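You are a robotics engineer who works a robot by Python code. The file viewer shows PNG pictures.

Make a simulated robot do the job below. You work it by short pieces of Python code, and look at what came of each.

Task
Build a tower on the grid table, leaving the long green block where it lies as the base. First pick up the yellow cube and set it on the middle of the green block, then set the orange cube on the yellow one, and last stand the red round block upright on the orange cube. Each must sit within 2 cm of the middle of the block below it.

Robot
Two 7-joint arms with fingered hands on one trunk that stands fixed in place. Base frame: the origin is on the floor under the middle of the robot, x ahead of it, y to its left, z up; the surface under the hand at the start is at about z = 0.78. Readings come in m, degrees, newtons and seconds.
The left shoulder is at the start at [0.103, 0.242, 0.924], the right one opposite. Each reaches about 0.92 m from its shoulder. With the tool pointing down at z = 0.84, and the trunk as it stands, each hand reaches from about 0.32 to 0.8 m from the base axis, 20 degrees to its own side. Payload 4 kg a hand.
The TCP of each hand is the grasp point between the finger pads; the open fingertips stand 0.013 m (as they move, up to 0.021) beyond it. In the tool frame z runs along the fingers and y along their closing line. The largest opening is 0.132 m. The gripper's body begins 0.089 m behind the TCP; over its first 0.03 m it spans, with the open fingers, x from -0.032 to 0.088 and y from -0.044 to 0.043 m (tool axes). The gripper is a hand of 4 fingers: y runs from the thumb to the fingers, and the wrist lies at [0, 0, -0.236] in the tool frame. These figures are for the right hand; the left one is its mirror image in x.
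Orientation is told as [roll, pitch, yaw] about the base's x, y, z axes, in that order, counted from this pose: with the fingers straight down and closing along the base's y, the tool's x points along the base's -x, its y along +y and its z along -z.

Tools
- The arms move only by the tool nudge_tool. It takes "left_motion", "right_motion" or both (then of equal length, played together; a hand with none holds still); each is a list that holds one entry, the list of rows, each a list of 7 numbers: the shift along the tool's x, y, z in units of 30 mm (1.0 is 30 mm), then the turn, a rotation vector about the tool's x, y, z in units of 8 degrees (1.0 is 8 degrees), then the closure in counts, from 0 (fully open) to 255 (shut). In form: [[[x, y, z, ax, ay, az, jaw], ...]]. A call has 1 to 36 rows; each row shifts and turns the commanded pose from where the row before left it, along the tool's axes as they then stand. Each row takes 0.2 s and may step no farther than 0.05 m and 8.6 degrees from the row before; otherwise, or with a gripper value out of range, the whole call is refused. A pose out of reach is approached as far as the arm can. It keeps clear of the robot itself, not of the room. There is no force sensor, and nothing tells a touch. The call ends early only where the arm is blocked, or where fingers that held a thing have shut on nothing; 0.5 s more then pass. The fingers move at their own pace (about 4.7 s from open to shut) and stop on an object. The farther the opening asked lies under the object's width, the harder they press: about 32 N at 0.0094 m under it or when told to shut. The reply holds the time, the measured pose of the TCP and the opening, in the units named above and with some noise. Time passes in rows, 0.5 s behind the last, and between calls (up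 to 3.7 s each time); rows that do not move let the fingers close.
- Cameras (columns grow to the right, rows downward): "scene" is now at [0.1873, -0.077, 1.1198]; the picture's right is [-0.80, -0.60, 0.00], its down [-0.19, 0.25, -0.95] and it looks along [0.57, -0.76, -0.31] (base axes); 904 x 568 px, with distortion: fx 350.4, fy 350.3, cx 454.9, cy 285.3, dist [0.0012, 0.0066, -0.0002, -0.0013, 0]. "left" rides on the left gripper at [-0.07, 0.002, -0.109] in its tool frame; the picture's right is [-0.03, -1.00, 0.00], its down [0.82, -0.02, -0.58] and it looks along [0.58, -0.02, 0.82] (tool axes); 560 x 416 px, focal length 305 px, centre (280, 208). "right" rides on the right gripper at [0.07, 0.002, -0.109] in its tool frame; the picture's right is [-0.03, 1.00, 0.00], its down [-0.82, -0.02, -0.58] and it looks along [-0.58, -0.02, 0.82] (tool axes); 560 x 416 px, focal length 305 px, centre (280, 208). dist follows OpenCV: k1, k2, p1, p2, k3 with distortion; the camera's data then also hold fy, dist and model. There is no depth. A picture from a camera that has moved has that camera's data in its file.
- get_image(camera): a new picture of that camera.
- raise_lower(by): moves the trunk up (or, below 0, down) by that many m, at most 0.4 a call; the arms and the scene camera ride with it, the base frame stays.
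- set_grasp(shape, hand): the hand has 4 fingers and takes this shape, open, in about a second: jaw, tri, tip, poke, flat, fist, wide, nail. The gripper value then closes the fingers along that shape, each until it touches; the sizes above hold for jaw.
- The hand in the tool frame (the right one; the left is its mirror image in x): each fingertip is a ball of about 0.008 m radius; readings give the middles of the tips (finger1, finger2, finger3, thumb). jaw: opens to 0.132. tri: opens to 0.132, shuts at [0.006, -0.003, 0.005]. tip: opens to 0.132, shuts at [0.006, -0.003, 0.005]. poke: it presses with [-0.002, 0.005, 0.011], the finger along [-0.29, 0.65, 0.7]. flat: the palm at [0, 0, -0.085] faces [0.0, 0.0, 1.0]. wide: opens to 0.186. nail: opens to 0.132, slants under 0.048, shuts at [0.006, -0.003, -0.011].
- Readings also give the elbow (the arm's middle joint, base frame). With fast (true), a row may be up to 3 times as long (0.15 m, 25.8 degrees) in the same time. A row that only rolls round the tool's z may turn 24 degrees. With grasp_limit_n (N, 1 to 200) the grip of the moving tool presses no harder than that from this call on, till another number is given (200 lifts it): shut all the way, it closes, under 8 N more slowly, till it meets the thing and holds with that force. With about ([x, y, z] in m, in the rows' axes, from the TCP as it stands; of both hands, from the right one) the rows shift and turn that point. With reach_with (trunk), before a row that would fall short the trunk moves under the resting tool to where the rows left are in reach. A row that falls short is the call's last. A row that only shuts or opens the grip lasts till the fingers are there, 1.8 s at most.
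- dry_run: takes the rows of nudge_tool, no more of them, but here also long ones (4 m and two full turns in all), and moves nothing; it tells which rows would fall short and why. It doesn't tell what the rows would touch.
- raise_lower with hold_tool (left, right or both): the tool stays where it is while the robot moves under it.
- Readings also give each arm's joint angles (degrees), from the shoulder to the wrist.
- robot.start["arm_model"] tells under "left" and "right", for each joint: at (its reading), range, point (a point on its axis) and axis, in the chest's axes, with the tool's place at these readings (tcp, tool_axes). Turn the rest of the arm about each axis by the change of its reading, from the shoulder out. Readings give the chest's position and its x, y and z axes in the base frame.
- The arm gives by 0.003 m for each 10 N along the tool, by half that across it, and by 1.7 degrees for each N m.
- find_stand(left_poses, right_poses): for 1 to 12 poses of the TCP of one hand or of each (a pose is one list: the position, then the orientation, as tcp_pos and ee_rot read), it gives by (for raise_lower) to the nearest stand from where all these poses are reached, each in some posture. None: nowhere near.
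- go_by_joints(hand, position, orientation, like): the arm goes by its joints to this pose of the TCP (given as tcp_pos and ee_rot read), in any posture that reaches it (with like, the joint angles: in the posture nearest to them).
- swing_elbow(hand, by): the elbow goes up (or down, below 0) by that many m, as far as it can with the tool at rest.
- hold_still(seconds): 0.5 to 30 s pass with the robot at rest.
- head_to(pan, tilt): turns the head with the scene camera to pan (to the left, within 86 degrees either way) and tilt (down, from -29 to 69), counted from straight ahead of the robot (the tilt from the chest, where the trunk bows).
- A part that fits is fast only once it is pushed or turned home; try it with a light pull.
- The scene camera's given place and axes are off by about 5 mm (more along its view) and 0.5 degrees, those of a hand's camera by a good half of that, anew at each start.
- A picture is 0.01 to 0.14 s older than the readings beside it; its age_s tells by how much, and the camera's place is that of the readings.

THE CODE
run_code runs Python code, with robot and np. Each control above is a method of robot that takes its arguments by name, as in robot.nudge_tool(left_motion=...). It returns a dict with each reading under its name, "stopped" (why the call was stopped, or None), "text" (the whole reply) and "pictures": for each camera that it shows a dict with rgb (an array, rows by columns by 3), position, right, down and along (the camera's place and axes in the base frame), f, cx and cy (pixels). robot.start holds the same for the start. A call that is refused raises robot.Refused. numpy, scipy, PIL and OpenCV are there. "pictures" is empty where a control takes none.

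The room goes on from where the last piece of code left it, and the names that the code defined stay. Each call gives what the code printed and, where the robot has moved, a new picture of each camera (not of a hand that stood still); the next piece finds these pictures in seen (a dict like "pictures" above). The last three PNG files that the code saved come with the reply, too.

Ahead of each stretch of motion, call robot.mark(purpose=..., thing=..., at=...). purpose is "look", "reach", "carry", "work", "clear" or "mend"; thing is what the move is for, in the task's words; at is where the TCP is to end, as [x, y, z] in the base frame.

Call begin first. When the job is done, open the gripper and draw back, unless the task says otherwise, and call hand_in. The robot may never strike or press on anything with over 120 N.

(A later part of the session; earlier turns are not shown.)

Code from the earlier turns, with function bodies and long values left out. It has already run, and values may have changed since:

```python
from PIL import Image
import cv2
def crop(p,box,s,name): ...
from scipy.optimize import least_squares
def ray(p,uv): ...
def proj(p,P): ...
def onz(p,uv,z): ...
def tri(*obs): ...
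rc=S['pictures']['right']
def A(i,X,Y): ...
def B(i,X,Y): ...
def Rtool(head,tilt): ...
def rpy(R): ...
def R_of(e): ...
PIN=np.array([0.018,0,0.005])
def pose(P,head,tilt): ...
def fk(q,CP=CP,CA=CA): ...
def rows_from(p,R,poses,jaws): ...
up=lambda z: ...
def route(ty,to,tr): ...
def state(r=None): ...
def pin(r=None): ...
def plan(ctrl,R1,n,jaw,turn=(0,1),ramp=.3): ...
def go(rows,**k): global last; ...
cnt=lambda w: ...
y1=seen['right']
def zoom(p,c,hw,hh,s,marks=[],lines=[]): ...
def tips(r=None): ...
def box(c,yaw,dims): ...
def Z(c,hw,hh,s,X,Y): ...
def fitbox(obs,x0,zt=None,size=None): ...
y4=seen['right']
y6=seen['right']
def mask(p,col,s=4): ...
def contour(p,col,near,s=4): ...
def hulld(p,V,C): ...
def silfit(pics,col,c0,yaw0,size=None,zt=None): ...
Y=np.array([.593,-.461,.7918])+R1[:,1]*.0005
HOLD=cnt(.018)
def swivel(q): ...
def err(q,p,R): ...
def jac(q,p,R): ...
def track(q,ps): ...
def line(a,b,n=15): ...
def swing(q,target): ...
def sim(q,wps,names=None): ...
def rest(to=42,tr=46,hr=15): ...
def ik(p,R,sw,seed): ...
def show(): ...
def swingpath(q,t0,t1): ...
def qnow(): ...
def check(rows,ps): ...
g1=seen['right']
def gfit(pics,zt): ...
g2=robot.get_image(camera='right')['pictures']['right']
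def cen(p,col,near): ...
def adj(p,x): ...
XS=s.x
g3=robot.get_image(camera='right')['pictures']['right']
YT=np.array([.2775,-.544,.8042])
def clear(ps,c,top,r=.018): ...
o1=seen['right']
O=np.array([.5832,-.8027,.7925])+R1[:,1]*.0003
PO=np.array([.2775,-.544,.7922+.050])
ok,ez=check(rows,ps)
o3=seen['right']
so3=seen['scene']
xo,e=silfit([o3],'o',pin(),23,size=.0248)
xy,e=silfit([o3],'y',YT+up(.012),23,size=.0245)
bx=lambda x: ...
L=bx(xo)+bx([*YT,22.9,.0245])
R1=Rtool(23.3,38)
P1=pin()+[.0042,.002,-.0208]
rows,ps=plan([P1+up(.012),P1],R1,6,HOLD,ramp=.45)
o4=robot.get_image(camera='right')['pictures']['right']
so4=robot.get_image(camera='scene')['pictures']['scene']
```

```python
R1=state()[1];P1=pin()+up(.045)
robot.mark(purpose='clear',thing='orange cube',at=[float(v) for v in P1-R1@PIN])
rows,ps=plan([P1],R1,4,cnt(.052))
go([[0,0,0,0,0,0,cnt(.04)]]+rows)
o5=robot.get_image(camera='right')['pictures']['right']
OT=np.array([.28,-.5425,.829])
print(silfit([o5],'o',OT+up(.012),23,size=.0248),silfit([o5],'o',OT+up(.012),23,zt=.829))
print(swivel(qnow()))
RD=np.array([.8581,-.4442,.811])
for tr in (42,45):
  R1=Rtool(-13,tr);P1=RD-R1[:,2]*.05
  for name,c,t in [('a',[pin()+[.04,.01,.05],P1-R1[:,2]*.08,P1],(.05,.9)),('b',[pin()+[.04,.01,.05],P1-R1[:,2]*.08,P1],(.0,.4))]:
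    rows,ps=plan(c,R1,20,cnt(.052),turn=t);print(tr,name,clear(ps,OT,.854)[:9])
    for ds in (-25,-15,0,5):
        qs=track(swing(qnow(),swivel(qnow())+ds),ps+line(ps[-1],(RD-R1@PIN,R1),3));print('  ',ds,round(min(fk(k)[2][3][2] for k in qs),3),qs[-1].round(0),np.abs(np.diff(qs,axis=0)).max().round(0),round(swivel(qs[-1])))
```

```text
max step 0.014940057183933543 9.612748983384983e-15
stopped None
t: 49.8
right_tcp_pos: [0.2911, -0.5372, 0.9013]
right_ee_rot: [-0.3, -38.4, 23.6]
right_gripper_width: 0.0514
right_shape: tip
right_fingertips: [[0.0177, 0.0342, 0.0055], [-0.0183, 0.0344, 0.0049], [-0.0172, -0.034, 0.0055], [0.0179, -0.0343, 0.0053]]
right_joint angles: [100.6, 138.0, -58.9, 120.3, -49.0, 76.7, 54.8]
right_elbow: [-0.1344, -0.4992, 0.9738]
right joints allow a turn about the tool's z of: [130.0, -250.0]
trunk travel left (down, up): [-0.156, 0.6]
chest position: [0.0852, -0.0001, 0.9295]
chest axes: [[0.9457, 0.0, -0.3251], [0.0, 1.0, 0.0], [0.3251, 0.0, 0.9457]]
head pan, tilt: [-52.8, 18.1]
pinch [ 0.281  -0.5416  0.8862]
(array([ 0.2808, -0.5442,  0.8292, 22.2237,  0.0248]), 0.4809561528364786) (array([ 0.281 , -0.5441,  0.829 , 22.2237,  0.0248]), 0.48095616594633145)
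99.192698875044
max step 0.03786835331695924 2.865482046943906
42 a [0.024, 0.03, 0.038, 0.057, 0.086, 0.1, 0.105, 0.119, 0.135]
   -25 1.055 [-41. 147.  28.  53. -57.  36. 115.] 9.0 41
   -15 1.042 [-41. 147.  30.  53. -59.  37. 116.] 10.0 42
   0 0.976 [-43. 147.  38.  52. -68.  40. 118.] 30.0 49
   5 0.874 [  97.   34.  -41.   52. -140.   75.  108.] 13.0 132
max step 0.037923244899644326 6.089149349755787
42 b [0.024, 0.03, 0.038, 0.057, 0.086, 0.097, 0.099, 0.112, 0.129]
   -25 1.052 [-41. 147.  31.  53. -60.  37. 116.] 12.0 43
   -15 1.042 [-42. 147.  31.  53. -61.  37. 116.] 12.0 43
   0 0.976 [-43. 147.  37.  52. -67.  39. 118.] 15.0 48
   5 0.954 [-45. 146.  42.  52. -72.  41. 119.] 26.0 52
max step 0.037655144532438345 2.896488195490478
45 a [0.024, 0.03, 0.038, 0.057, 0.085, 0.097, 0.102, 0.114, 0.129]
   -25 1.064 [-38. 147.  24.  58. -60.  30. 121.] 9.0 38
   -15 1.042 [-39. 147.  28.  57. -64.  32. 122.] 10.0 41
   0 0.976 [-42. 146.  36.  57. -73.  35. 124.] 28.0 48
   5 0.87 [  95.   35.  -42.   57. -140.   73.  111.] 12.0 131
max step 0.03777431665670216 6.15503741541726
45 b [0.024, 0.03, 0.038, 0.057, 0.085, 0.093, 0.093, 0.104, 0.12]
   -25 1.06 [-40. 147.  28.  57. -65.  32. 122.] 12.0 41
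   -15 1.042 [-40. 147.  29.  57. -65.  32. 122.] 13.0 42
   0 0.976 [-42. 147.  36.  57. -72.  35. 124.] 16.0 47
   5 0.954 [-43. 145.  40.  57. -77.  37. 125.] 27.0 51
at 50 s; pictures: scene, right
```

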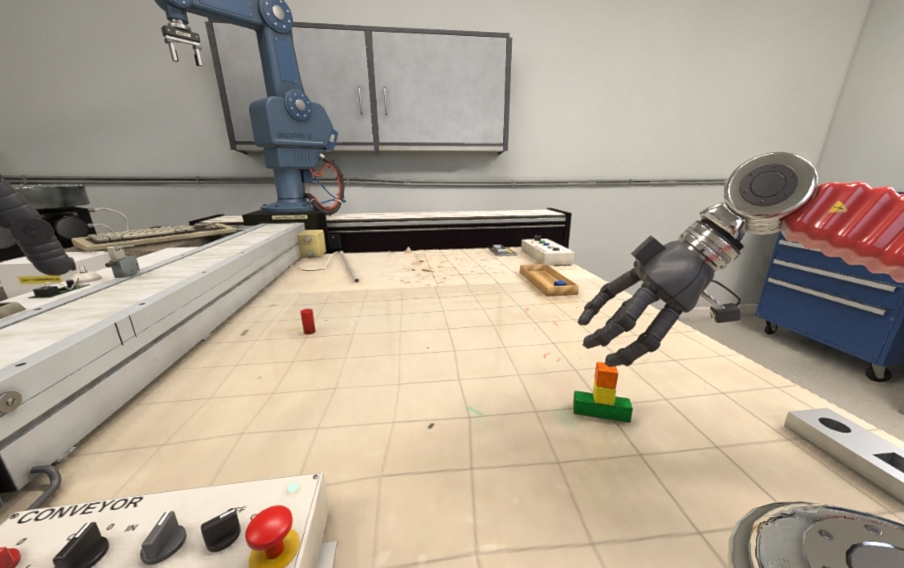

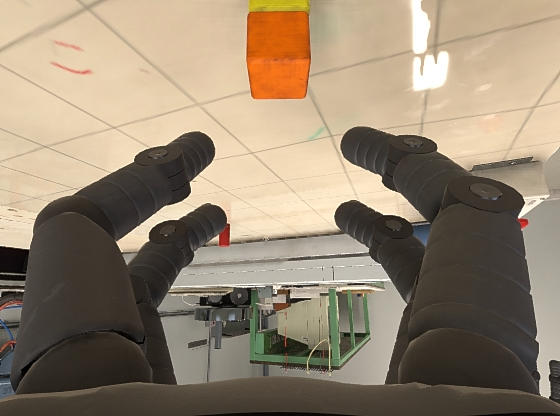

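```python
OT=np.array([.2807,-.5435,.829])
R1=Rtool(-13,44);P1=RD-R1[:,2]*.05
robot.mark(purpose='reach',thing='red round block',at=[float(v) for v in RD-R1@PIN])
last=robot.swing_elbow(hand='right',by=.06);print(last['stopped'],swivel(qnow()),pin())
rows,ps=plan([pin()+[.04,.01,.05],P1-R1[:,2]*.08,P1],R1,20,cnt(.052),turn=(0,.45))
ok,ez=check(rows,ps);print(clear(ps,OT,.854))
worst=min(fk(k)[2][3][2] for k in track(swing(qnow(),swivel(qnow())+7),ps));print(worst)
if ok and worst>.95: go(rows)
```

```text
None 85.7950983977728 [ 0.2811 -0.5415  0.8872]
max step 0.037819826774972386 5.41408921414342
elbow z [1.036, 1.042, 1.054, 1.071, 1.095, 1.125, 1.159, 1.196, 1.213, 1.216, 1.215, 1.21, 1.201, 1.188, 1.171, 1.151, 1.131, 1.115, 1.106, 1.103] end q [-30. 147.  23.  67. -64.  33. 125.] max dq 12.4 margin [ 36.   0.  89.  18. 100.  47.  41.]
every row is in reach
[0.025, 0.031, 0.039, 0.057, 0.086, 0.096, 0.097, 0.108, 0.123, 0.147, 0.175, 0.205, 0.238, 0.271, 0.304, 0.334, 0.358, 0.374, 0.381, 0.383]
1.0053045992678438
stopped None
t: 55.7
right_tcp_pos: [0.8329, -0.4411, 0.8614]
right_ee_rot: [0.0, -43.6, -12.9]
right_gripper_width: 0.0516
right_shape: tip
right_fingertips: [[0.0177, 0.0342, 0.0055], [-0.0183, 0.0344, 0.0049], [-0.0172, -0.034, 0.0055], [0.0179, -0.0343, 0.0053]]
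right_joint angles: [-35.8, 140.6, 41.4, 66.5, -81.7, 42.9, 128.7]
right_elbow: [0.3483, -0.4506, 1.0727]
right joints allow a turn about the tool's z of: [40.0, -300.0]
trunk travel left (down, up): [-0.156, 0.6]
chest position: [0.086, -0.0001, 0.929]
chest axes: [[0.9452, -0.0001, -0.3264], [0.0001, 1.0, 0.0001], [0.3264, -0.0001, 0.9452]]
head pan, tilt: [-52.8, 18.1]
pinch [ 0.8236 -0.439   0.8454]
at 56 s; pictures: scene, right
```

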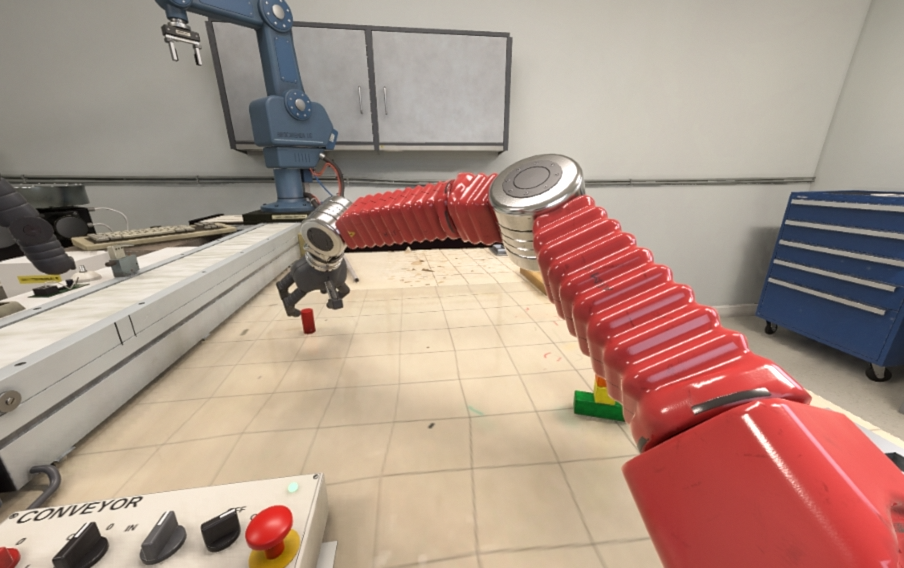

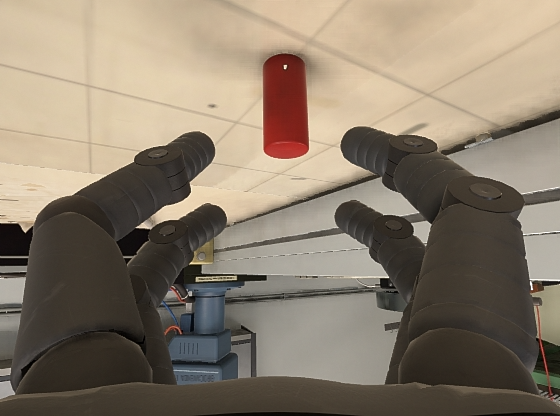

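```python
r1=seen['right'];sr1=seen['scene']
th=np.linspace(0,2*np.pi,48,endpoint=False)
def cyl(x): return np.vstack([np.stack([x[0]+x[3]*np.cos(th),x[1]+x[3]*np.sin(th),np.full(48,x[2]+h)],1) for h in (0,x[4])])
def cyl_lines(x):
    V=cyl(x);return [(V[o+i],V[o+(i+1)%48]) for o in (0,48) for i in range(48)]
def cfit(pics,c0,zt=None,rad=None,h=None):
    Cs=[contour(p,'r',np.array(c0))[::3] for p in pics]
    def f(x):
        r=[hulld(p,cyl(x),C) for p,C in zip(pics,Cs)]
        if zt: r.append(np.full(100,(x[2]-zt)*1e4))
        if rad: r.append(np.full(100,(x[3]-rad)*1e5))
        if h: r.append(np.full(100,(x[4]-h)*1e5))
        return np.concatenate(r)
    s=least_squares(f,[c0[0],c0[1],zt or c0[2]-.03,rad or .011,h or .05],x_scale=.01,loss='soft_l1',f_scale=.5);return s.x,float(np.sqrt(np.mean(s.fun**2)))
xr,e=cfit([r1],RD,zt=.7787);print(xr,e,cfit([r1],RD,h=.05),cfit([r1,g1,g2,g3,rc],RD))
print(tri(*[(p,cen(p,'r',RD)) for p in (r1,g1,g2,g3)]))
Image.fromarray(np.hstack([zoom(r1,(285,106),50,65,6,lines=cyl_lines(xr)),zoom(y4,(88,208),50,65,6,lines=cyl_lines(xr))])).save('r1.png')
```

```text
[ 0.8647 -0.4456  0.7787  0.0116  0.0502] 0.33950938465710284 (array([ 0.864 , -0.4454,  0.7792,  0.0115,  0.05  ]), 0.3395041308422175) (array([ 0.8602, -0.4446,  0.7819,  0.0112,  0.0488]), 0.7348938358356645)
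(array([ 0.8602, -0.4443,  0.8057]), [np.float64(0.00042766875916140694), np.float64(0.001636211409776654), np.float64(0.0003413119661016105), np.float64(0.0011947209255719403)])
at 56 s; pictures: r1.png
```

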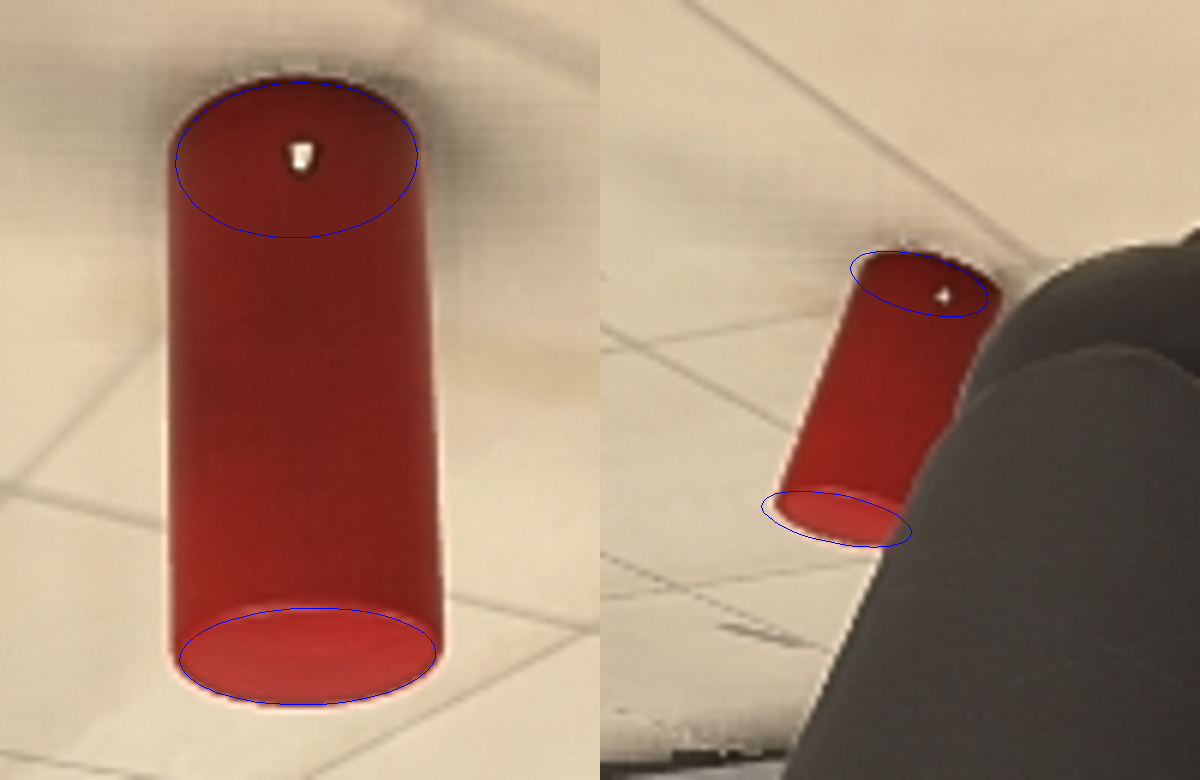

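```python
from scipy.ndimage import map_coordinates,gaussian_filter1d
def refine(p,C):
    g=cv2.cvtColor(p['rgb'],cv2.COLOR_RGB2GRAY).astype(float)
    Cs=gaussian_filter1d(C,8,axis=0,mode='wrap');T=np.roll(Cs,-3,0)-np.roll(Cs,3,0);N=np.stack([T[:,1],-T[:,0]],1);N/=np.linalg.norm(N,axis=1)[:,None]
    N*=np.sign(((Cs-Cs.mean(0))*N).sum(1))[:,None]
    t=np.arange(-2.5,3.01,.1);P=Cs[:,None]+t[None,:,None]*N[:,None]
    v=map_coordinates(g,[P[...,1],P[...,0]],order=3,mode='nearest');d=gaussian_filter1d(v,5,axis=1,order=1,mode='nearest')
    k=d.argmax(1);good=d.max(1)>1.5
    return (Cs+t[k][:,None]*N)[good]
_c=contour
contour=lambda p,col,near,s=4:refine(p,_c(p,col,near,s))
xr,e=cfit([r1],RD,zt=.7787);print(xr,e,'\n',cfit([r1],RD,h=.05),'\n',cfit([r1],RD,rad=.0125),'\n',cfit([r1,g1,g2,g3,rc],RD))
print('orange',silfit([o1],'o',O,-18,size=.025),silfit([o1],'o',O,-18,zt=.7787))
print('yellow',silfit([y6],'y',Y,49,size=.025),silfit([y1],'y',[.755,-.254,.79],37,size=.025))
Image.fromarray(zoom(r1,(285,106),50,65,6,lines=cyl_lines(xr))).save('r2.png')
```

```text
[ 0.8647 -0.4456  0.7787  0.0123  0.0502] 0.20934549979517933 
 (array([ 0.8641, -0.4455,  0.7791,  0.0123,  0.05  ]), 0.20934549984532091) 
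 (array([ 0.8669, -0.4461,  0.7771,  0.0125,  0.0509]), 0.20934549934743366) 
 (array([ 0.8611, -0.4448,  0.7812,  0.012 ,  0.049 ]), 0.7401890428754694)
orange (array([  0.5833,  -0.8027,   0.7791, -18.45  ,   0.025 ]), 0.40913917736367555) (array([  0.5838,  -0.8029,   0.7787, -18.45  ,   0.0251]), 0.40913917719144854)
yellow (array([ 0.593 , -0.461 ,  0.7781, 49.4542,  0.025 ]), 0.47026886957833536) (array([ 0.754 , -0.2547,  0.7805, 37.2231,  0.025 ]), 0.2669653621044244)
at 56 s; pictures: r2.png
```

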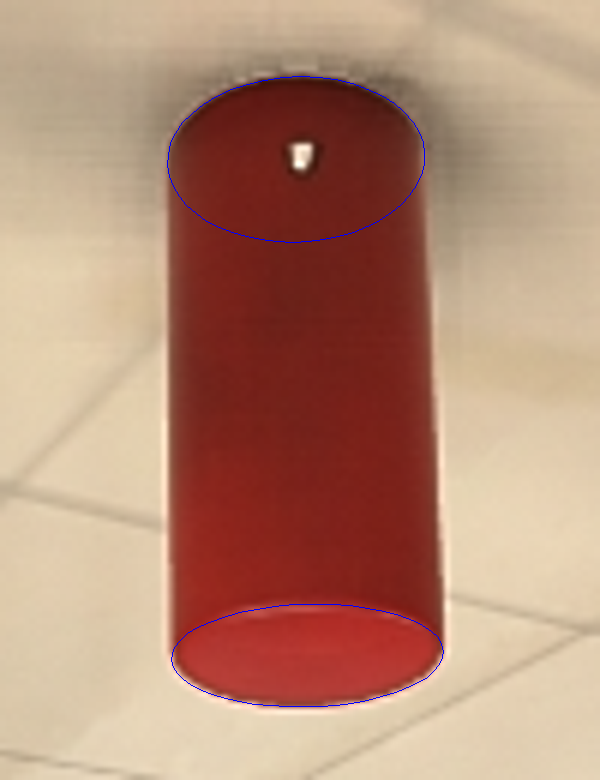

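```python
R1=Rtool(-13,44);RD=np.array([.864,-.4454,.811])+R1[:,1]*.0003
robot.mark(purpose='reach',thing='red round block',at=[float(v) for v in RD-R1@PIN])
rows,ps=plan([RD-R1[:,2]*.025,RD],R1,6,cnt(.038))
ok,ez=check(rows,ps)
if ok and ez>.93:
    go(rows)
    r2=robot.get_image(camera='right')['pictures']['right']
    xr2,e=cfit([r2],RD,zt=.7789)
    print(xr2,e,'\n',cfit([r2],RD,h=.05),'\n',cfit([r2],RD,rad=.0125),'\n',cfit([r1,r2],RD))
    Image.fromarray(zoom(r2,(280,140),90,80,5,tips(),lines=cyl_lines(xr2))).save('r3.png')
```

```text
max step 0.011864637883915036 0.09151529376207737
elbow z [1.067, 1.06, 1.053, 1.044, 1.036, 1.033] end q [-46. 145.  45.  53. -77.  40. 121.] max dq 3.1 margin [ 20.   2. 102.  51.  83.  72.  44.]
every row is in reach
stopped None
t: 57.2
right_tcp_pos: [0.8747, -0.4469, 0.8262]
right_ee_rot: [0.1, -44.3, -13.4]
right_gripper_width: 0.0382
right_shape: tip
right_fingertips: [[0.0182, 0.0273, 0.0049], [-0.0187, 0.0272, 0.0055], [-0.0175, -0.0271, 0.0052], [0.0179, -0.0273, 0.0055]]
right_joint angles: [-45.4, 145.6, 44.2, 53.1, -76.8, 40.1, 122.2]
right_elbow: [0.387, -0.4264, 1.0344]
right joints allow a turn about the tool's z of: [50.0, -290.0]
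trunk travel left (down, up): [-0.156, 0.6]
chest position: [0.0854, -0.0003, 0.9287]
chest axes: [[0.9452, -0.0001, -0.3266], [0.0001, 1.0, -0.0001], [0.3266, 0.0, 0.9452]]
head pan, tilt: [-52.8, 18.1]
pinch [ 0.8656 -0.4447  0.8101]
[ 0.8652 -0.4466  0.7789  0.0124  0.0502] 0.25220211635126805 
 (array([ 0.8647, -0.4464,  0.7793,  0.0123,  0.05  ]), 0.25220211636539097) 
 (array([ 0.8663, -0.4468,  0.7782,  0.0125,  0.0507]), 0.2522021161190459) 
 (array([ 0.8595, -0.445 ,  0.7827,  0.0118,  0.0479]), 0.6894013999457306)
at 57 s; pictures: scene, right, r3.png
```

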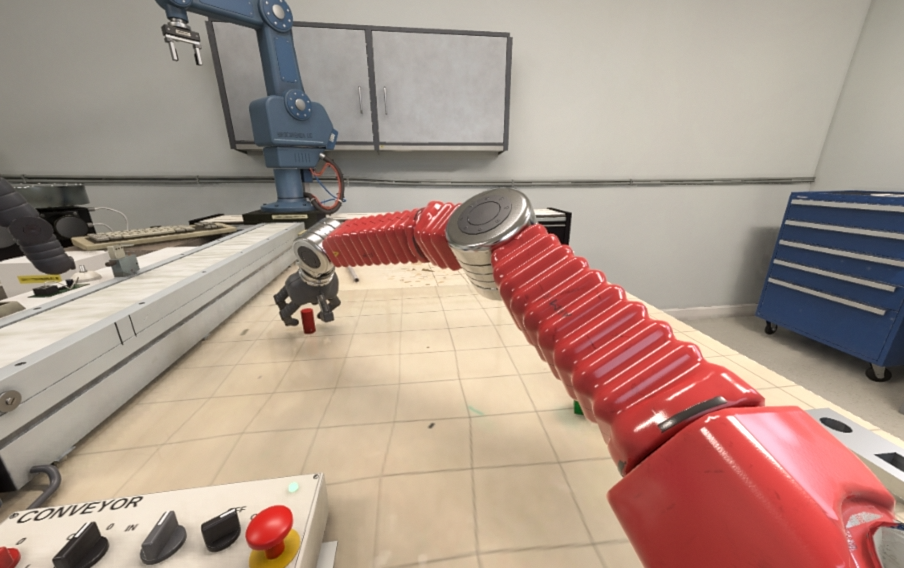

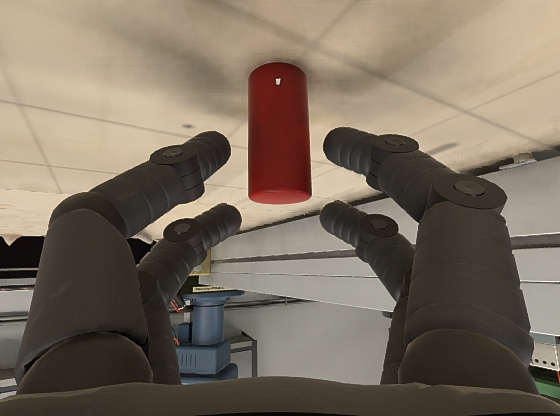

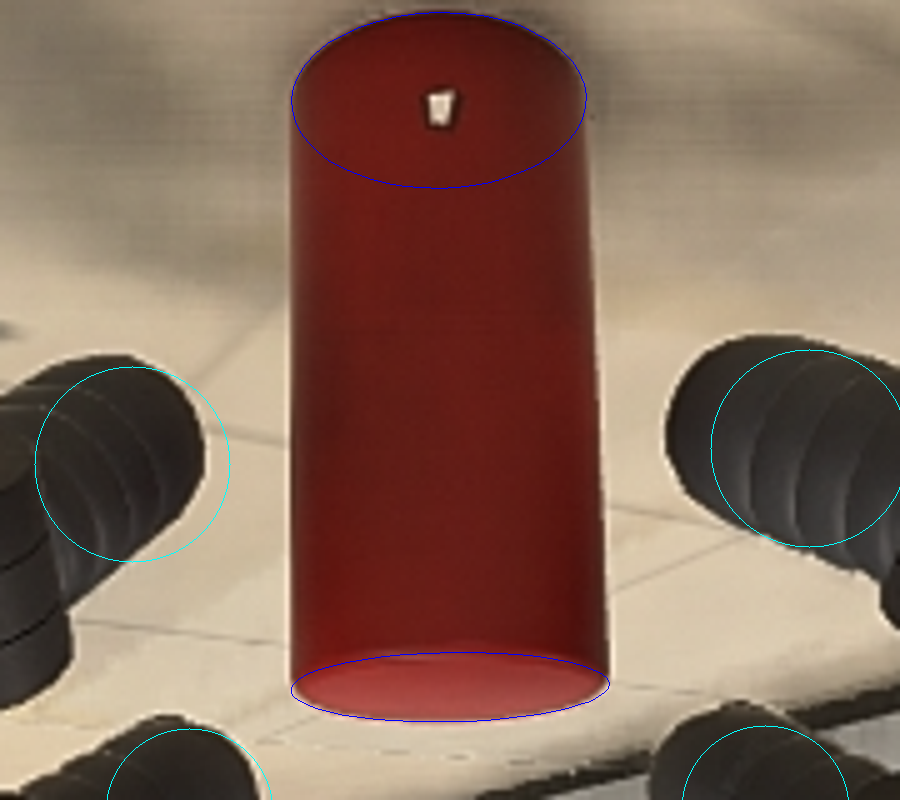

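```python
R1=state()[1];hd=np.array([np.cos(np.radians(-13)),np.sin(np.radians(-13)),0])
d=R1.T@(-hd*.0013)/.03
go([[float(d[0]),float(d[1]),float(d[2]),0,0,0,HOLD],[0,0,0,0,0,0,HOLD]],grasp_limit_n=3)
r3=robot.get_image(camera='right')['pictures']['right'];str3=last
print(cfit([r3],RD,h=.05))
Image.fromarray(np.hstack([zoom(r2,(280,150),80,100,4),zoom(r3,(280,150),80,100,4)])).save('r4.png')
```

```text
stopped None
t: 58.1
right_tcp_pos: [0.8743, -0.4475, 0.8269]
right_ee_rot: [0.0, -44.4, -13.4]
right_gripper_width: 0.0207
right_shape: tip
right_fingertips: [[0.0177, 0.0208, 0.0045], [-0.0184, 0.0193, 0.0061], [-0.0178, -0.018, 0.0048], [0.0185, -0.0179, 0.0053]]
right_joint angles: [-45.2, 145.5, 44.0, 53.5, -77.0, 40.0, 122.6]
right_elbow: [0.3877, -0.4234, 1.0381]
right joints allow a turn about the tool's z of: [50.0, -290.0]
trunk travel left (down, up): [-0.156, 0.6]
chest position: [0.0853, -0.0004, 0.9288]
chest axes: [[0.9452, 0.0, -0.3264], [0.0001, 1.0, 0.0], [0.3264, -0.0001, 0.9452]]
head pan, tilt: [-52.8, 18.1]
pinch [ 0.8652 -0.4453  0.8107]
(array([ 0.8641, -0.4454,  0.7793,  0.0123,  0.05  ]), 0.2717828078827527)
at 58 s; pictures: scene, right, r4.png
```

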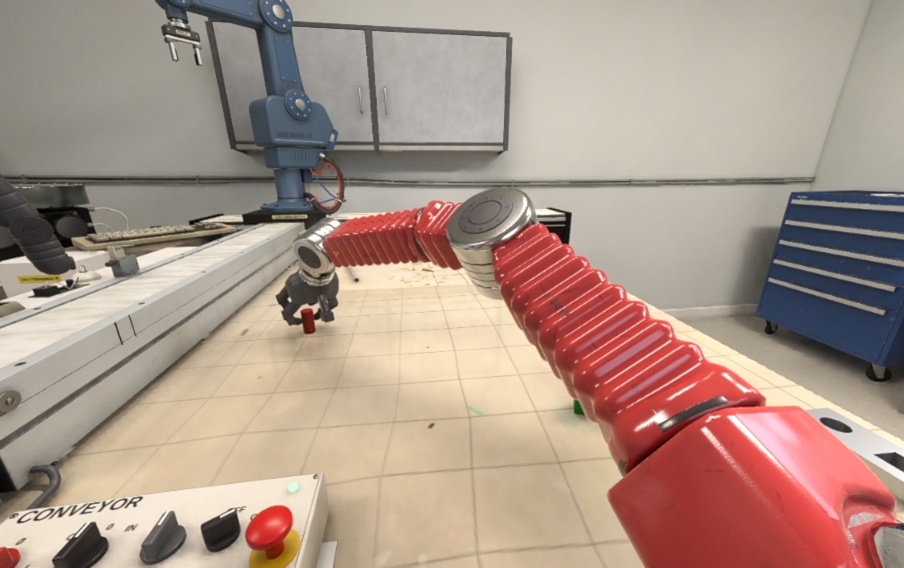

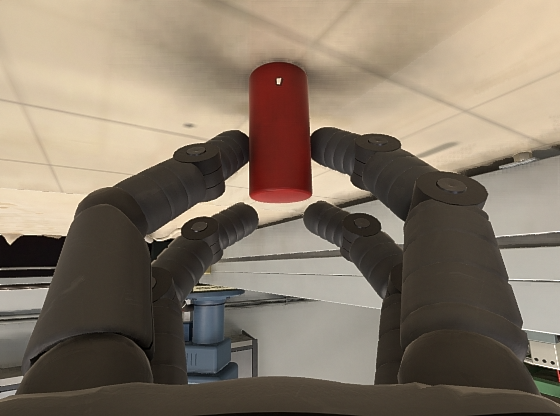

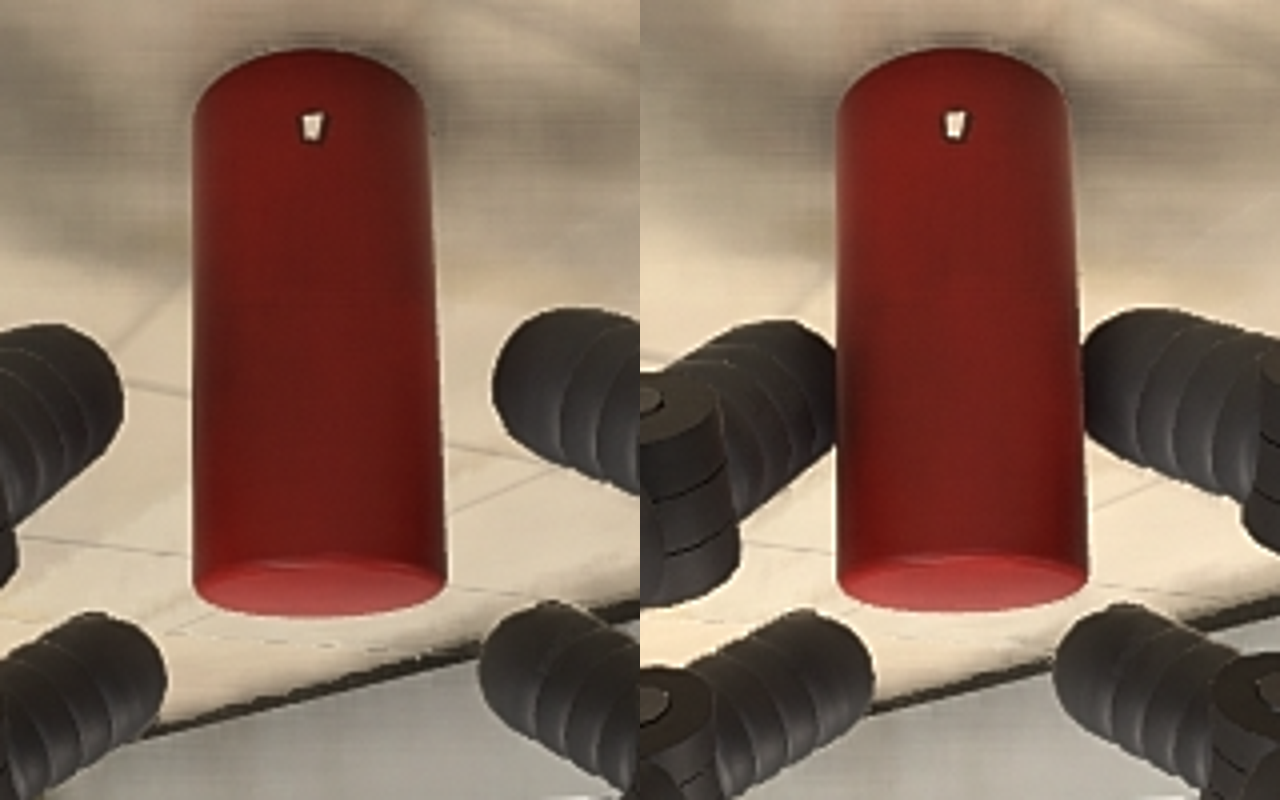

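```python
PR=np.array([OT[0],OT[1],.8107+.075])
robot.mark(purpose='carry',thing='red round block',at=[float(v) for v in pose(PR,15,44)[0]])
rows,ps=plan([pin()+up(.008)],state()[1],3,HOLD)
go([[0,0,0,0,0,0,HOLD]]*3+rows)
r4=robot.get_image(camera='right')['pictures']['right']
print(cfit([r4],RD,h=.05))
Image.fromarray(np.hstack([zoom(r3,(280,150),80,100,4),zoom(r4,(280,150),80,100,4)])).save('r5.png')
```

```text
max step 0.003551315459907279 7.827694152130716e-15
stopped None
t: 59.8
right_tcp_pos: [0.874, -0.4461, 0.8334]
right_ee_rot: [0.1, -44.4, -13.4]
right_gripper_width: 0.018
right_shape: tip
right_fingertips: [[0.0177, 0.0208, 0.0045], [-0.0176, 0.015, 0.0049], [-0.0181, -0.014, 0.0049], [0.0185, -0.0179, 0.0053]]
right_joint angles: [-44.7, 145.7, 44.3, 52.9, -76.3, 40.8, 121.8]
right_elbow: [0.3824, -0.4269, 1.037]
right joints allow a turn about the tool's z of: [50.0, -290.0]
trunk travel left (down, up): [-0.156, 0.6]
chest position: [0.0854, -0.0004, 0.9287]
chest axes: [[0.9452, 0.0, -0.3266], [0.0, 1.0, 0.0001], [0.3266, -0.0001, 0.9452]]
head pan, tilt: [-52.8, 18.1]
pinch [ 0.8649 -0.4439  0.8172]
(array([ 0.8654, -0.4454,  0.7884,  0.0123,  0.05  ]), 0.21217287190888512)
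at 60 s; pictures: scene, right, r5.png
```

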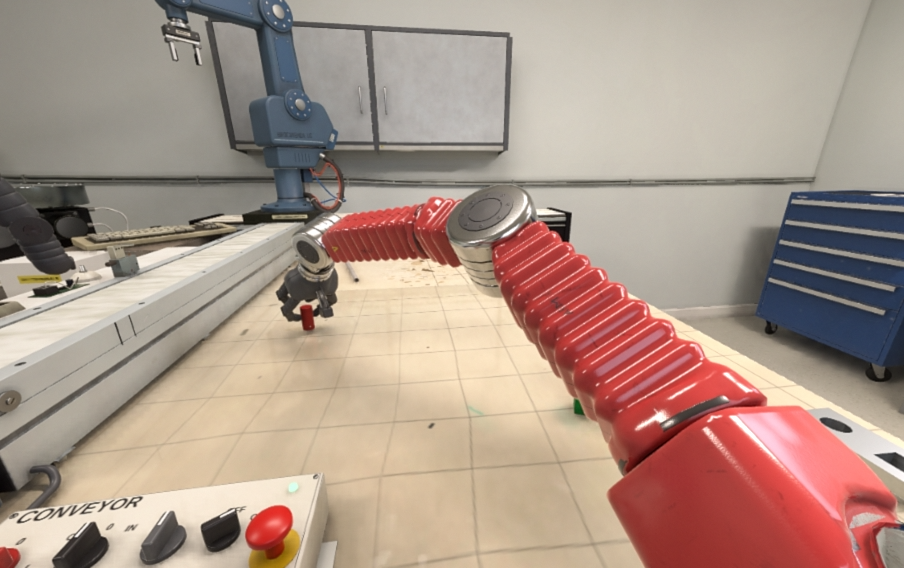

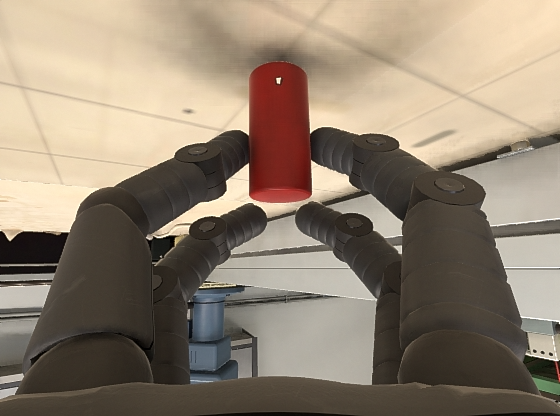

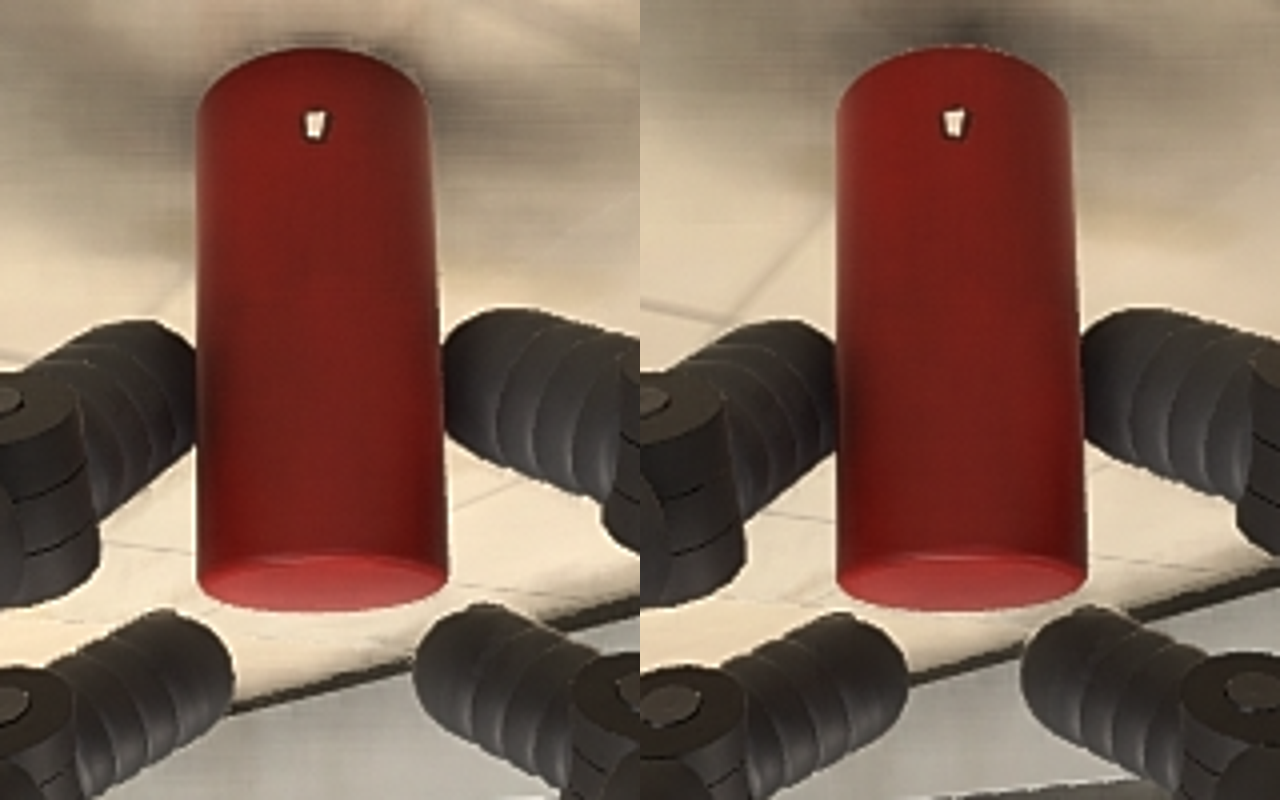

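```python
def armclear(q,T):
    pts=fk(q)[2];d=[]
    for a,b in ((pts[1],pts[3]),(pts[3],pts[5])):
        t=np.clip((T-a)@(b-a)/((b-a)@(b-a)),0,1);d.append(np.linalg.norm(a+t*(b-a)-T))
    return min(d)
print(swivel(qnow()));T=OT+up(.025);P1=PR+up(.022)
for hr in (0,10,23):
  R1=Rtool(hr,44.3)
  for name,c,t in [('a',[pin()+[-.015,0,.13],P1+up(.05),P1],(.55,.97)),('b',[pin()+[-.015,0,.13],np.array([.48,-.42,.93]),P1+up(.04),P1],(.6,.97))]:
    rows,ps=plan(c,R1,28,HOLD,turn=t,ramp=.38);print(hr,name,min(clear(ps,OT,.854)))
    for ds in (-6,0,6):
        qs=track(swing(qnow(),swivel(qnow())+ds),ps);print('  ',ds,round(min(fk(k)[2][3][2] for k in qs),3),qs[-1].round(0),round(swivel(qs[-1])),np.abs(np.diff(qs,axis=0)).max().round(0),'minJ2',round(min(k[1] for k in qs)),'arm',round(min(armclear(k,T) for k in qs),3),fk(qs[-1])[2][3])
```

```text
54.30916837591986
max step 0.03315911981810571 1.6561182755517005
0 a 0.043
   -6 0.945 [108. 142. -56. 130. -61.  71.  83.] 107 20.0 minJ2 104 arm 0.216 [-0.16   -0.478   0.9446]
   0 0.783 [-10.  57. 102. 129. -80. 115.  98.] 159 12.0 minJ2 57 arm 0.109 [ 0.0184 -0.556   0.7832]
   6 0.783 [-10.  57. 102. 129. -80. 115.  98.] 159 8.0 minJ2 57 arm 0.137 [ 0.0181 -0.556   0.7833]
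max step 0.03360083393379003 1.879918042518146
0 b 0.043
   -6 0.942 [109. 142. -56. 130. -61.  71.  83.] 108 19.0 minJ2 109 arm 0.236 [-0.159  -0.4793  0.9422]
   0 0.783 [-10.  57. 102. 129. -80. 115.  98.] 159 15.0 minJ2 57 arm 0.105 [ 0.0182 -0.556   0.7833]
   6 0.783 [-10.  57. 102. 129. -80. 115.  98.] 158 8.0 minJ2 57 arm 0.136 [ 0.0179 -0.556   0.7834]
max step 0.03315911981810571 2.89842561496189
10 a 0.043
   -6 0.94 [109. 140. -58. 125. -55.  74.  71.] 108 22.0 minJ2 104 arm 0.214 [-0.1506 -0.4884  0.9397]
   0 0.783 [-10.  58. 101. 125. -75. 115.  90.] 158 12.0 minJ2 58 arm 0.107 [ 0.0209 -0.5567  0.7832]
   6 0.783 [-10.  58. 101. 125. -75. 115.  90.] 158 7.0 minJ2 58 arm 0.136 [ 0.0206 -0.5567  0.7833]
max step 0.03360083393379003 3.2901047521189017
10 b 0.043
   -6 0.936 [110. 140. -58. 125. -56.  75.  71.] 109 20.0 minJ2 109 arm 0.235 [-0.1491 -0.4902  0.9362]
   0 0.783 [-10.  58. 101. 125. -75. 115.  90.] 158 15.0 minJ2 58 arm 0.102 [ 0.0207 -0.5567  0.7833]
   6 0.783 [-10.  58. 101. 125. -75. 115.  90.] 158 8.0 minJ2 58 arm 0.134 [ 0.0204 -0.5566  0.7834]
max step 0.03315911981810571 4.513449996486336
23 a 0.043
   -6 0.939 [109. 137. -59. 118. -49.  80.  57.] 108 24.0 minJ2 103 arm 0.212 [-0.1344 -0.5042  0.9394]
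   0 0.788 [-11.  59. 100. 118. -69. 115.  78.] 156 12.0 minJ2 59 arm 0.105 [ 0.0215 -0.5596  0.7896]
   6 0.789 [-11.  59. 100. 118. -69. 115.  78.] 156 8.0 minJ2 59 arm 0.135 [ 0.0211 -0.5596  0.7898]
max step 0.03360083393379003 5.123375671687188
23 b 0.043
   -6 0.934 [110. 136. -60. 118. -50.  81.  57.] 110 22.0 minJ2 109 arm 0.232 [-0.1322 -0.5064  0.9341]
   0 0.789 [-11.  59. 100. 118. -69. 115.  78.] 156 16.0 minJ2 59 arm 0.098 [ 0.0215 -0.5596  0.7896]
   6 0.789 [-11.  59. 100. 118. -69. 115.  78.] 156 9.0 minJ2 59 arm 0.132 [ 0.0211 -0.5596  0.7897]
at 60 s; pictures: none, as the robot has not moved
```

```python
R1=Rtool(10,44.3)
for name,c in [('high',[pin()+[-.05,0,.25],np.array([.45,-.45,1.1]),P1+up(.06),P1]),('left',[pin()+[-.03,0,.14],np.array([.55,-.28,.95]),P1+[.05,.05,.04],P1]),('right',[pin()+[-.03,0,.14],np.array([.65,-.7,.93]),P1+up(.04),P1])]:
    rows,ps=plan(c,R1,28,HOLD,turn=(.6,.97),ramp=.38)
    for ds in (0,6):
        qs=track(swing(qnow(),swivel(qnow())+ds),ps);print(name,ds,round(min(fk(k)[2][3][2] for k in qs),3),qs[-1].round(0))
for xm in (.70,.64):
    wm=pose([xm,-.475,.90],-13,44.3)
    for ds in (0,6):
        qs=track(swing(qnow(),swivel(qnow())+ds),line(state(),wm,8));qm=qs[-1];print(xm,ds,qm.round(0),round(swivel(qm)),fk(qm)[2][3],round(min(armclear(k,T) for k in qs),3))
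    for sw in (50,42,35,28):
        q=swing(qm,sw);qs=track(q,line(wm,(P1-R1@PIN,R1),14));print('    ',sw,q.round(0),round(fk(q)[2][3][2],3),'->',qs[-1].round(0),round(min(fk(k)[2][3][2] for k in qs),3),np.abs(np.diff(qs,axis=0)).max().round(0))
```

```text
max step 0.03841292649122133 3.2901047521189017
high 0 0.783 [-10.  58. 101. 125. -75. 115.  90.]
high 6 0.783 [-10.  58. 101. 125. -75. 115.  89.]
max step 0.03532822397157521 3.2901047521189017
left 0 0.782 [ -9.  58. 101. 125. -75. 115.  90.]
left 6 0.782 [ -9.  58. 101. 125. -75. 115.  90.]
max step 0.03489861510392663 3.2901047521189017
right 0 0.783 [-10.  58. 101. 125. -75. 115.  90.]
right 6 0.783 [-10.  58. 101. 125. -75. 115.  89.]
0.7 0 [-11. 124.  32.  93. -91.  51. 135.] 67 [ 0.2319 -0.5258  1.0937] 0.227
0.7 6 [-17. 120.  42.  93. -95.  56. 134.] 75 [ 0.236  -0.5382  1.0674] 0.208
     50 [ -4. 135.  14.  93. -78.  38. 133.] 1.148 -> [100. 145. -57. 125. -49.  67.  65.] 0.983 11.0
     42 [ -2. 140.   7.  93. -70.  32. 130.] 1.169 -> [ 97. 146. -57. 125. -47.  65.  63.] 0.998 9.0
     35 [ -2. 145.   2.  93. -62.  27. 126.] 1.185 -> [ 95. 147. -58. 125. -45.  63.  61.] 1.008 9.0
     28 [ -2. 150.  -3.  93. -52.  23. 119.] 1.199 -> [ 93. 147. -58. 125. -44.  62.  59.] 1.018 8.0
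0.64 0 [  1. 116.  26. 105. -96.  56. 138.] 74 [ 0.1809 -0.5536  1.0746] 0.225
0.64 6 [  -7.  111.   39.  105. -100.   63.  137.] 83 [ 0.1885 -0.5655  1.042 ] 0.199
     50 [ 10. 134.   3. 105. -81.  36. 137.] 1.163 -> [ 99. 145. -57. 125. -48.  66.  64.] 0.989 9.0
     42 [ 10. 140.  -2. 105. -75.  30. 135.] 1.186 -> [ 97. 146. -57. 125. -47.  65.  62.] 0.999 8.0
     35 [  9. 145.  -6. 105. -67.  24. 131.] 1.204 -> [ 95. 147. -58. 125. -46.  63.  61.] 1.007 8.0
     28 [  8. 151. -10. 105. -56.  19. 123.] 1.219 -> [ 93. 147. -58. 125. -44.  62.  60.] 1.015 8.0
at 60 s; pictures: none, as the robot has not moved
```

```python
RF=Rtool(10,44.3)
robot.mark(purpose='carry',thing='red round block',at=[float(v) for v in PR-RF@PIN])
Pm=np.array([.66,-.48,.915])
rows,ps=plan([pin()+[-.015,0,.07],Pm],Rtool(-13.3,44.3),14,HOLD,ramp=.45)
ok,ez=check(rows,ps)
if ok and ez>.95:
    go(rows)
    if last['stopped'] is None:
        zt=fk(swing(qnow(),46))[2][3][2]
        last=robot.swing_elbow(hand='right',by=float(zt-last['right_elbow'][2]));print(last['stopped'],qnow(),swivel(qnow()),pin())
        r5=robot.get_image(camera='right')['pictures']['right']
        dc=cen(r5,'r',pin())-cen(r4,'r',RD);print('shift in hand',dc)
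        rows,ps=plan([P1+up(.04),P1],RF,20,HOLD,turn=(.4,.97),ramp=.4)
        ok,ez=check(rows,ps)
        worst=min(fk(k)[2][3][2] for k in track(swing(qnow(),swivel(qnow())+8),ps));print(worst,min(clear(ps,OT,.854)))
        if ok and worst>.94 and np.linalg.norm(dc)<3: go(rows)
```

```text
max step 0.02747904710214899 0.014429102956222335
elbow z [1.038, 1.042, 1.05, 1.062, 1.075, 1.087, 1.095, 1.099, 1.099, 1.096, 1.091, 1.087, 1.084, 1.083] end q [ -3. 118.  30. 100. -93.  56. 135.] max dq 6.2 margin [ 21.   1. 103.  44.  71.  59.  37.]
every row is in reach
stopped None
t: 62.9
right_tcp_pos: [0.6693, -0.483, 0.9341]
right_ee_rot: [0.0, -44.4, -13.4]
right_gripper_width: 0.0189
right_shape: tip
right_fingertips: [[0.0178, 0.0194, 0.0049], [-0.0178, 0.0153, 0.0047], [-0.018, -0.0147, 0.004], [0.0185, -0.0179, 0.0053]]
right_joint angles: [-4.2, 117.5, 32.9, 99.6, -93.6, 57.9, 134.8]
right_elbow: [0.1946, -0.5446, 1.0774]
right joints allow a turn about the tool's z of: [30.0, -300.0]
trunk travel left (down, up): [-0.156, 0.6]
chest position: [0.0857, -0.0014, 0.9298]
chest axes: [[0.9456, 0.0, -0.3253], [0.0, 1.0, 0.0001], [0.3253, -0.0001, 0.9456]]
head pan, tilt: [-52.8, 18.1]
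pinch [ 0.6602 -0.4808  0.9179]
None [  6.9 138.7   3.3  99.4 -71.4  34.3 130.3] 45.044716878774835 [ 0.6605 -0.4805  0.9183]
shift in hand [ 0.2696 -0.1525]
max step 0.02930286680980199 3.064302644589319
elbow z [1.178, 1.179, 1.179, 1.18, 1.179, 1.176, 1.171, 1.164, 1.151, 1.129, 1.106, 1.083, 1.061, 1.04, 1.022, 1.007, 0.996, 0.989, 0.986, 0.985] end q [100. 145. -57. 125. -49.  67.  65.] max dq 9.2 margin [70.  2. 90. 18. 89. 48. 41.]
every row is in reach
0.9697145812492896 0.043
stopped None
t: 69.0
right_tcp_pos: [0.2889, -0.5427, 0.9258]
right_ee_rot: [0.4, -44.0, 9.8]
right_gripper_width: 0.0188
right_shape: tip
right_fingertips: [[0.0175, 0.02, 0.0054], [-0.0173, 0.0164, 0.0051], [-0.0177, -0.0156, 0.0042], [0.0175, -0.0178, 0.0056]]
right_joint angles: [114.1, 137.2, -57.6, 124.1, -57.7, 79.3, 73.7]
right_elbow: [-0.1393, -0.5025, 0.9201]
right joints allow a turn about the tool's z of: [110.0, -260.0]
trunk travel left (down, up): [-0.156, 0.6]
chest position: [0.0845, 0.0005, 0.9278]
chest axes: [[0.9454, 0.0, -0.3259], [0.0, 1.0, 0.0001], [0.3259, -0.0001, 0.9454]]
head pan, tilt: [-52.8, 18.1]
pinch [ 0.2796 -0.5443  0.9097]
at 69 s; pictures: scene, right
```

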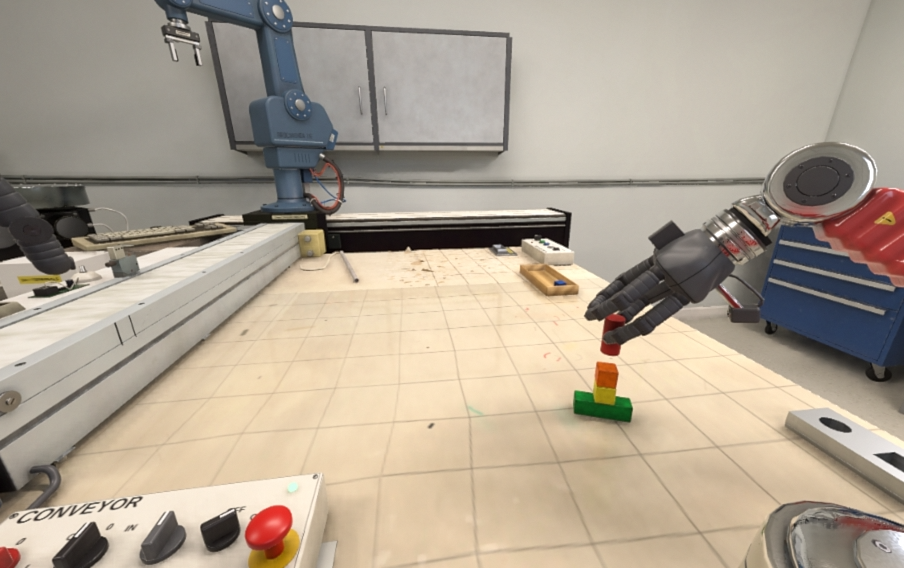

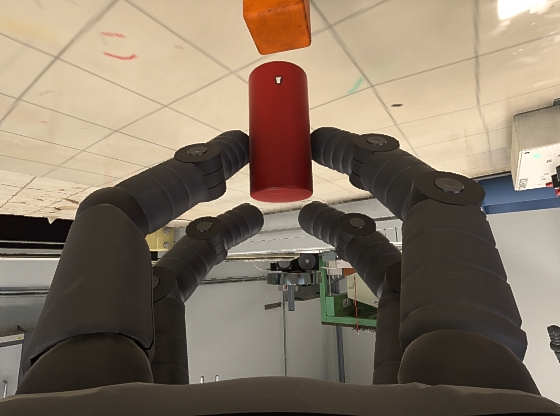

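```python
r6=seen['right'];sr6=seen['scene']
xr,e=cfit([r6],pin(),h=.05);print(xr,e)
C=contour(r6,'o',OT+up(.02));C=C[C[:,1]>3]
s=least_squares(lambda x:hulld(r6,box(np.array([x[0],x[1],.8415]),x[2],[.025]*3)[0],C),[OT[0],OT[1],22.5],x_scale=[.01,.01,10],loss='soft_l1');print(s.x,np.sqrt(np.mean(s.fun**2)));xo=s.x
L=cyl_lines(xr)+box(np.array([xo[0],xo[1],.8415]),xo[2],[.025]*3)[1]
Image.fromarray(np.hstack([zoom(adj(sr6,XS),(610,360),45,50,9,lines=L),zoom(r6,(280,112),70,112,4,lines=L)[:896]][:1])).save('r6a.png')
Image.fromarray(zoom(r6,(280,112),70,112,4,lines=L)).save('r6b.png')
```

```text
[ 0.2794 -0.5439  0.8791  0.0123  0.05  ] 0.30213432792867206
[ 0.2813 -0.5426 22.9982] 0.2707747474019451
at 69 s; pictures: r6a.png, r6b.png
```

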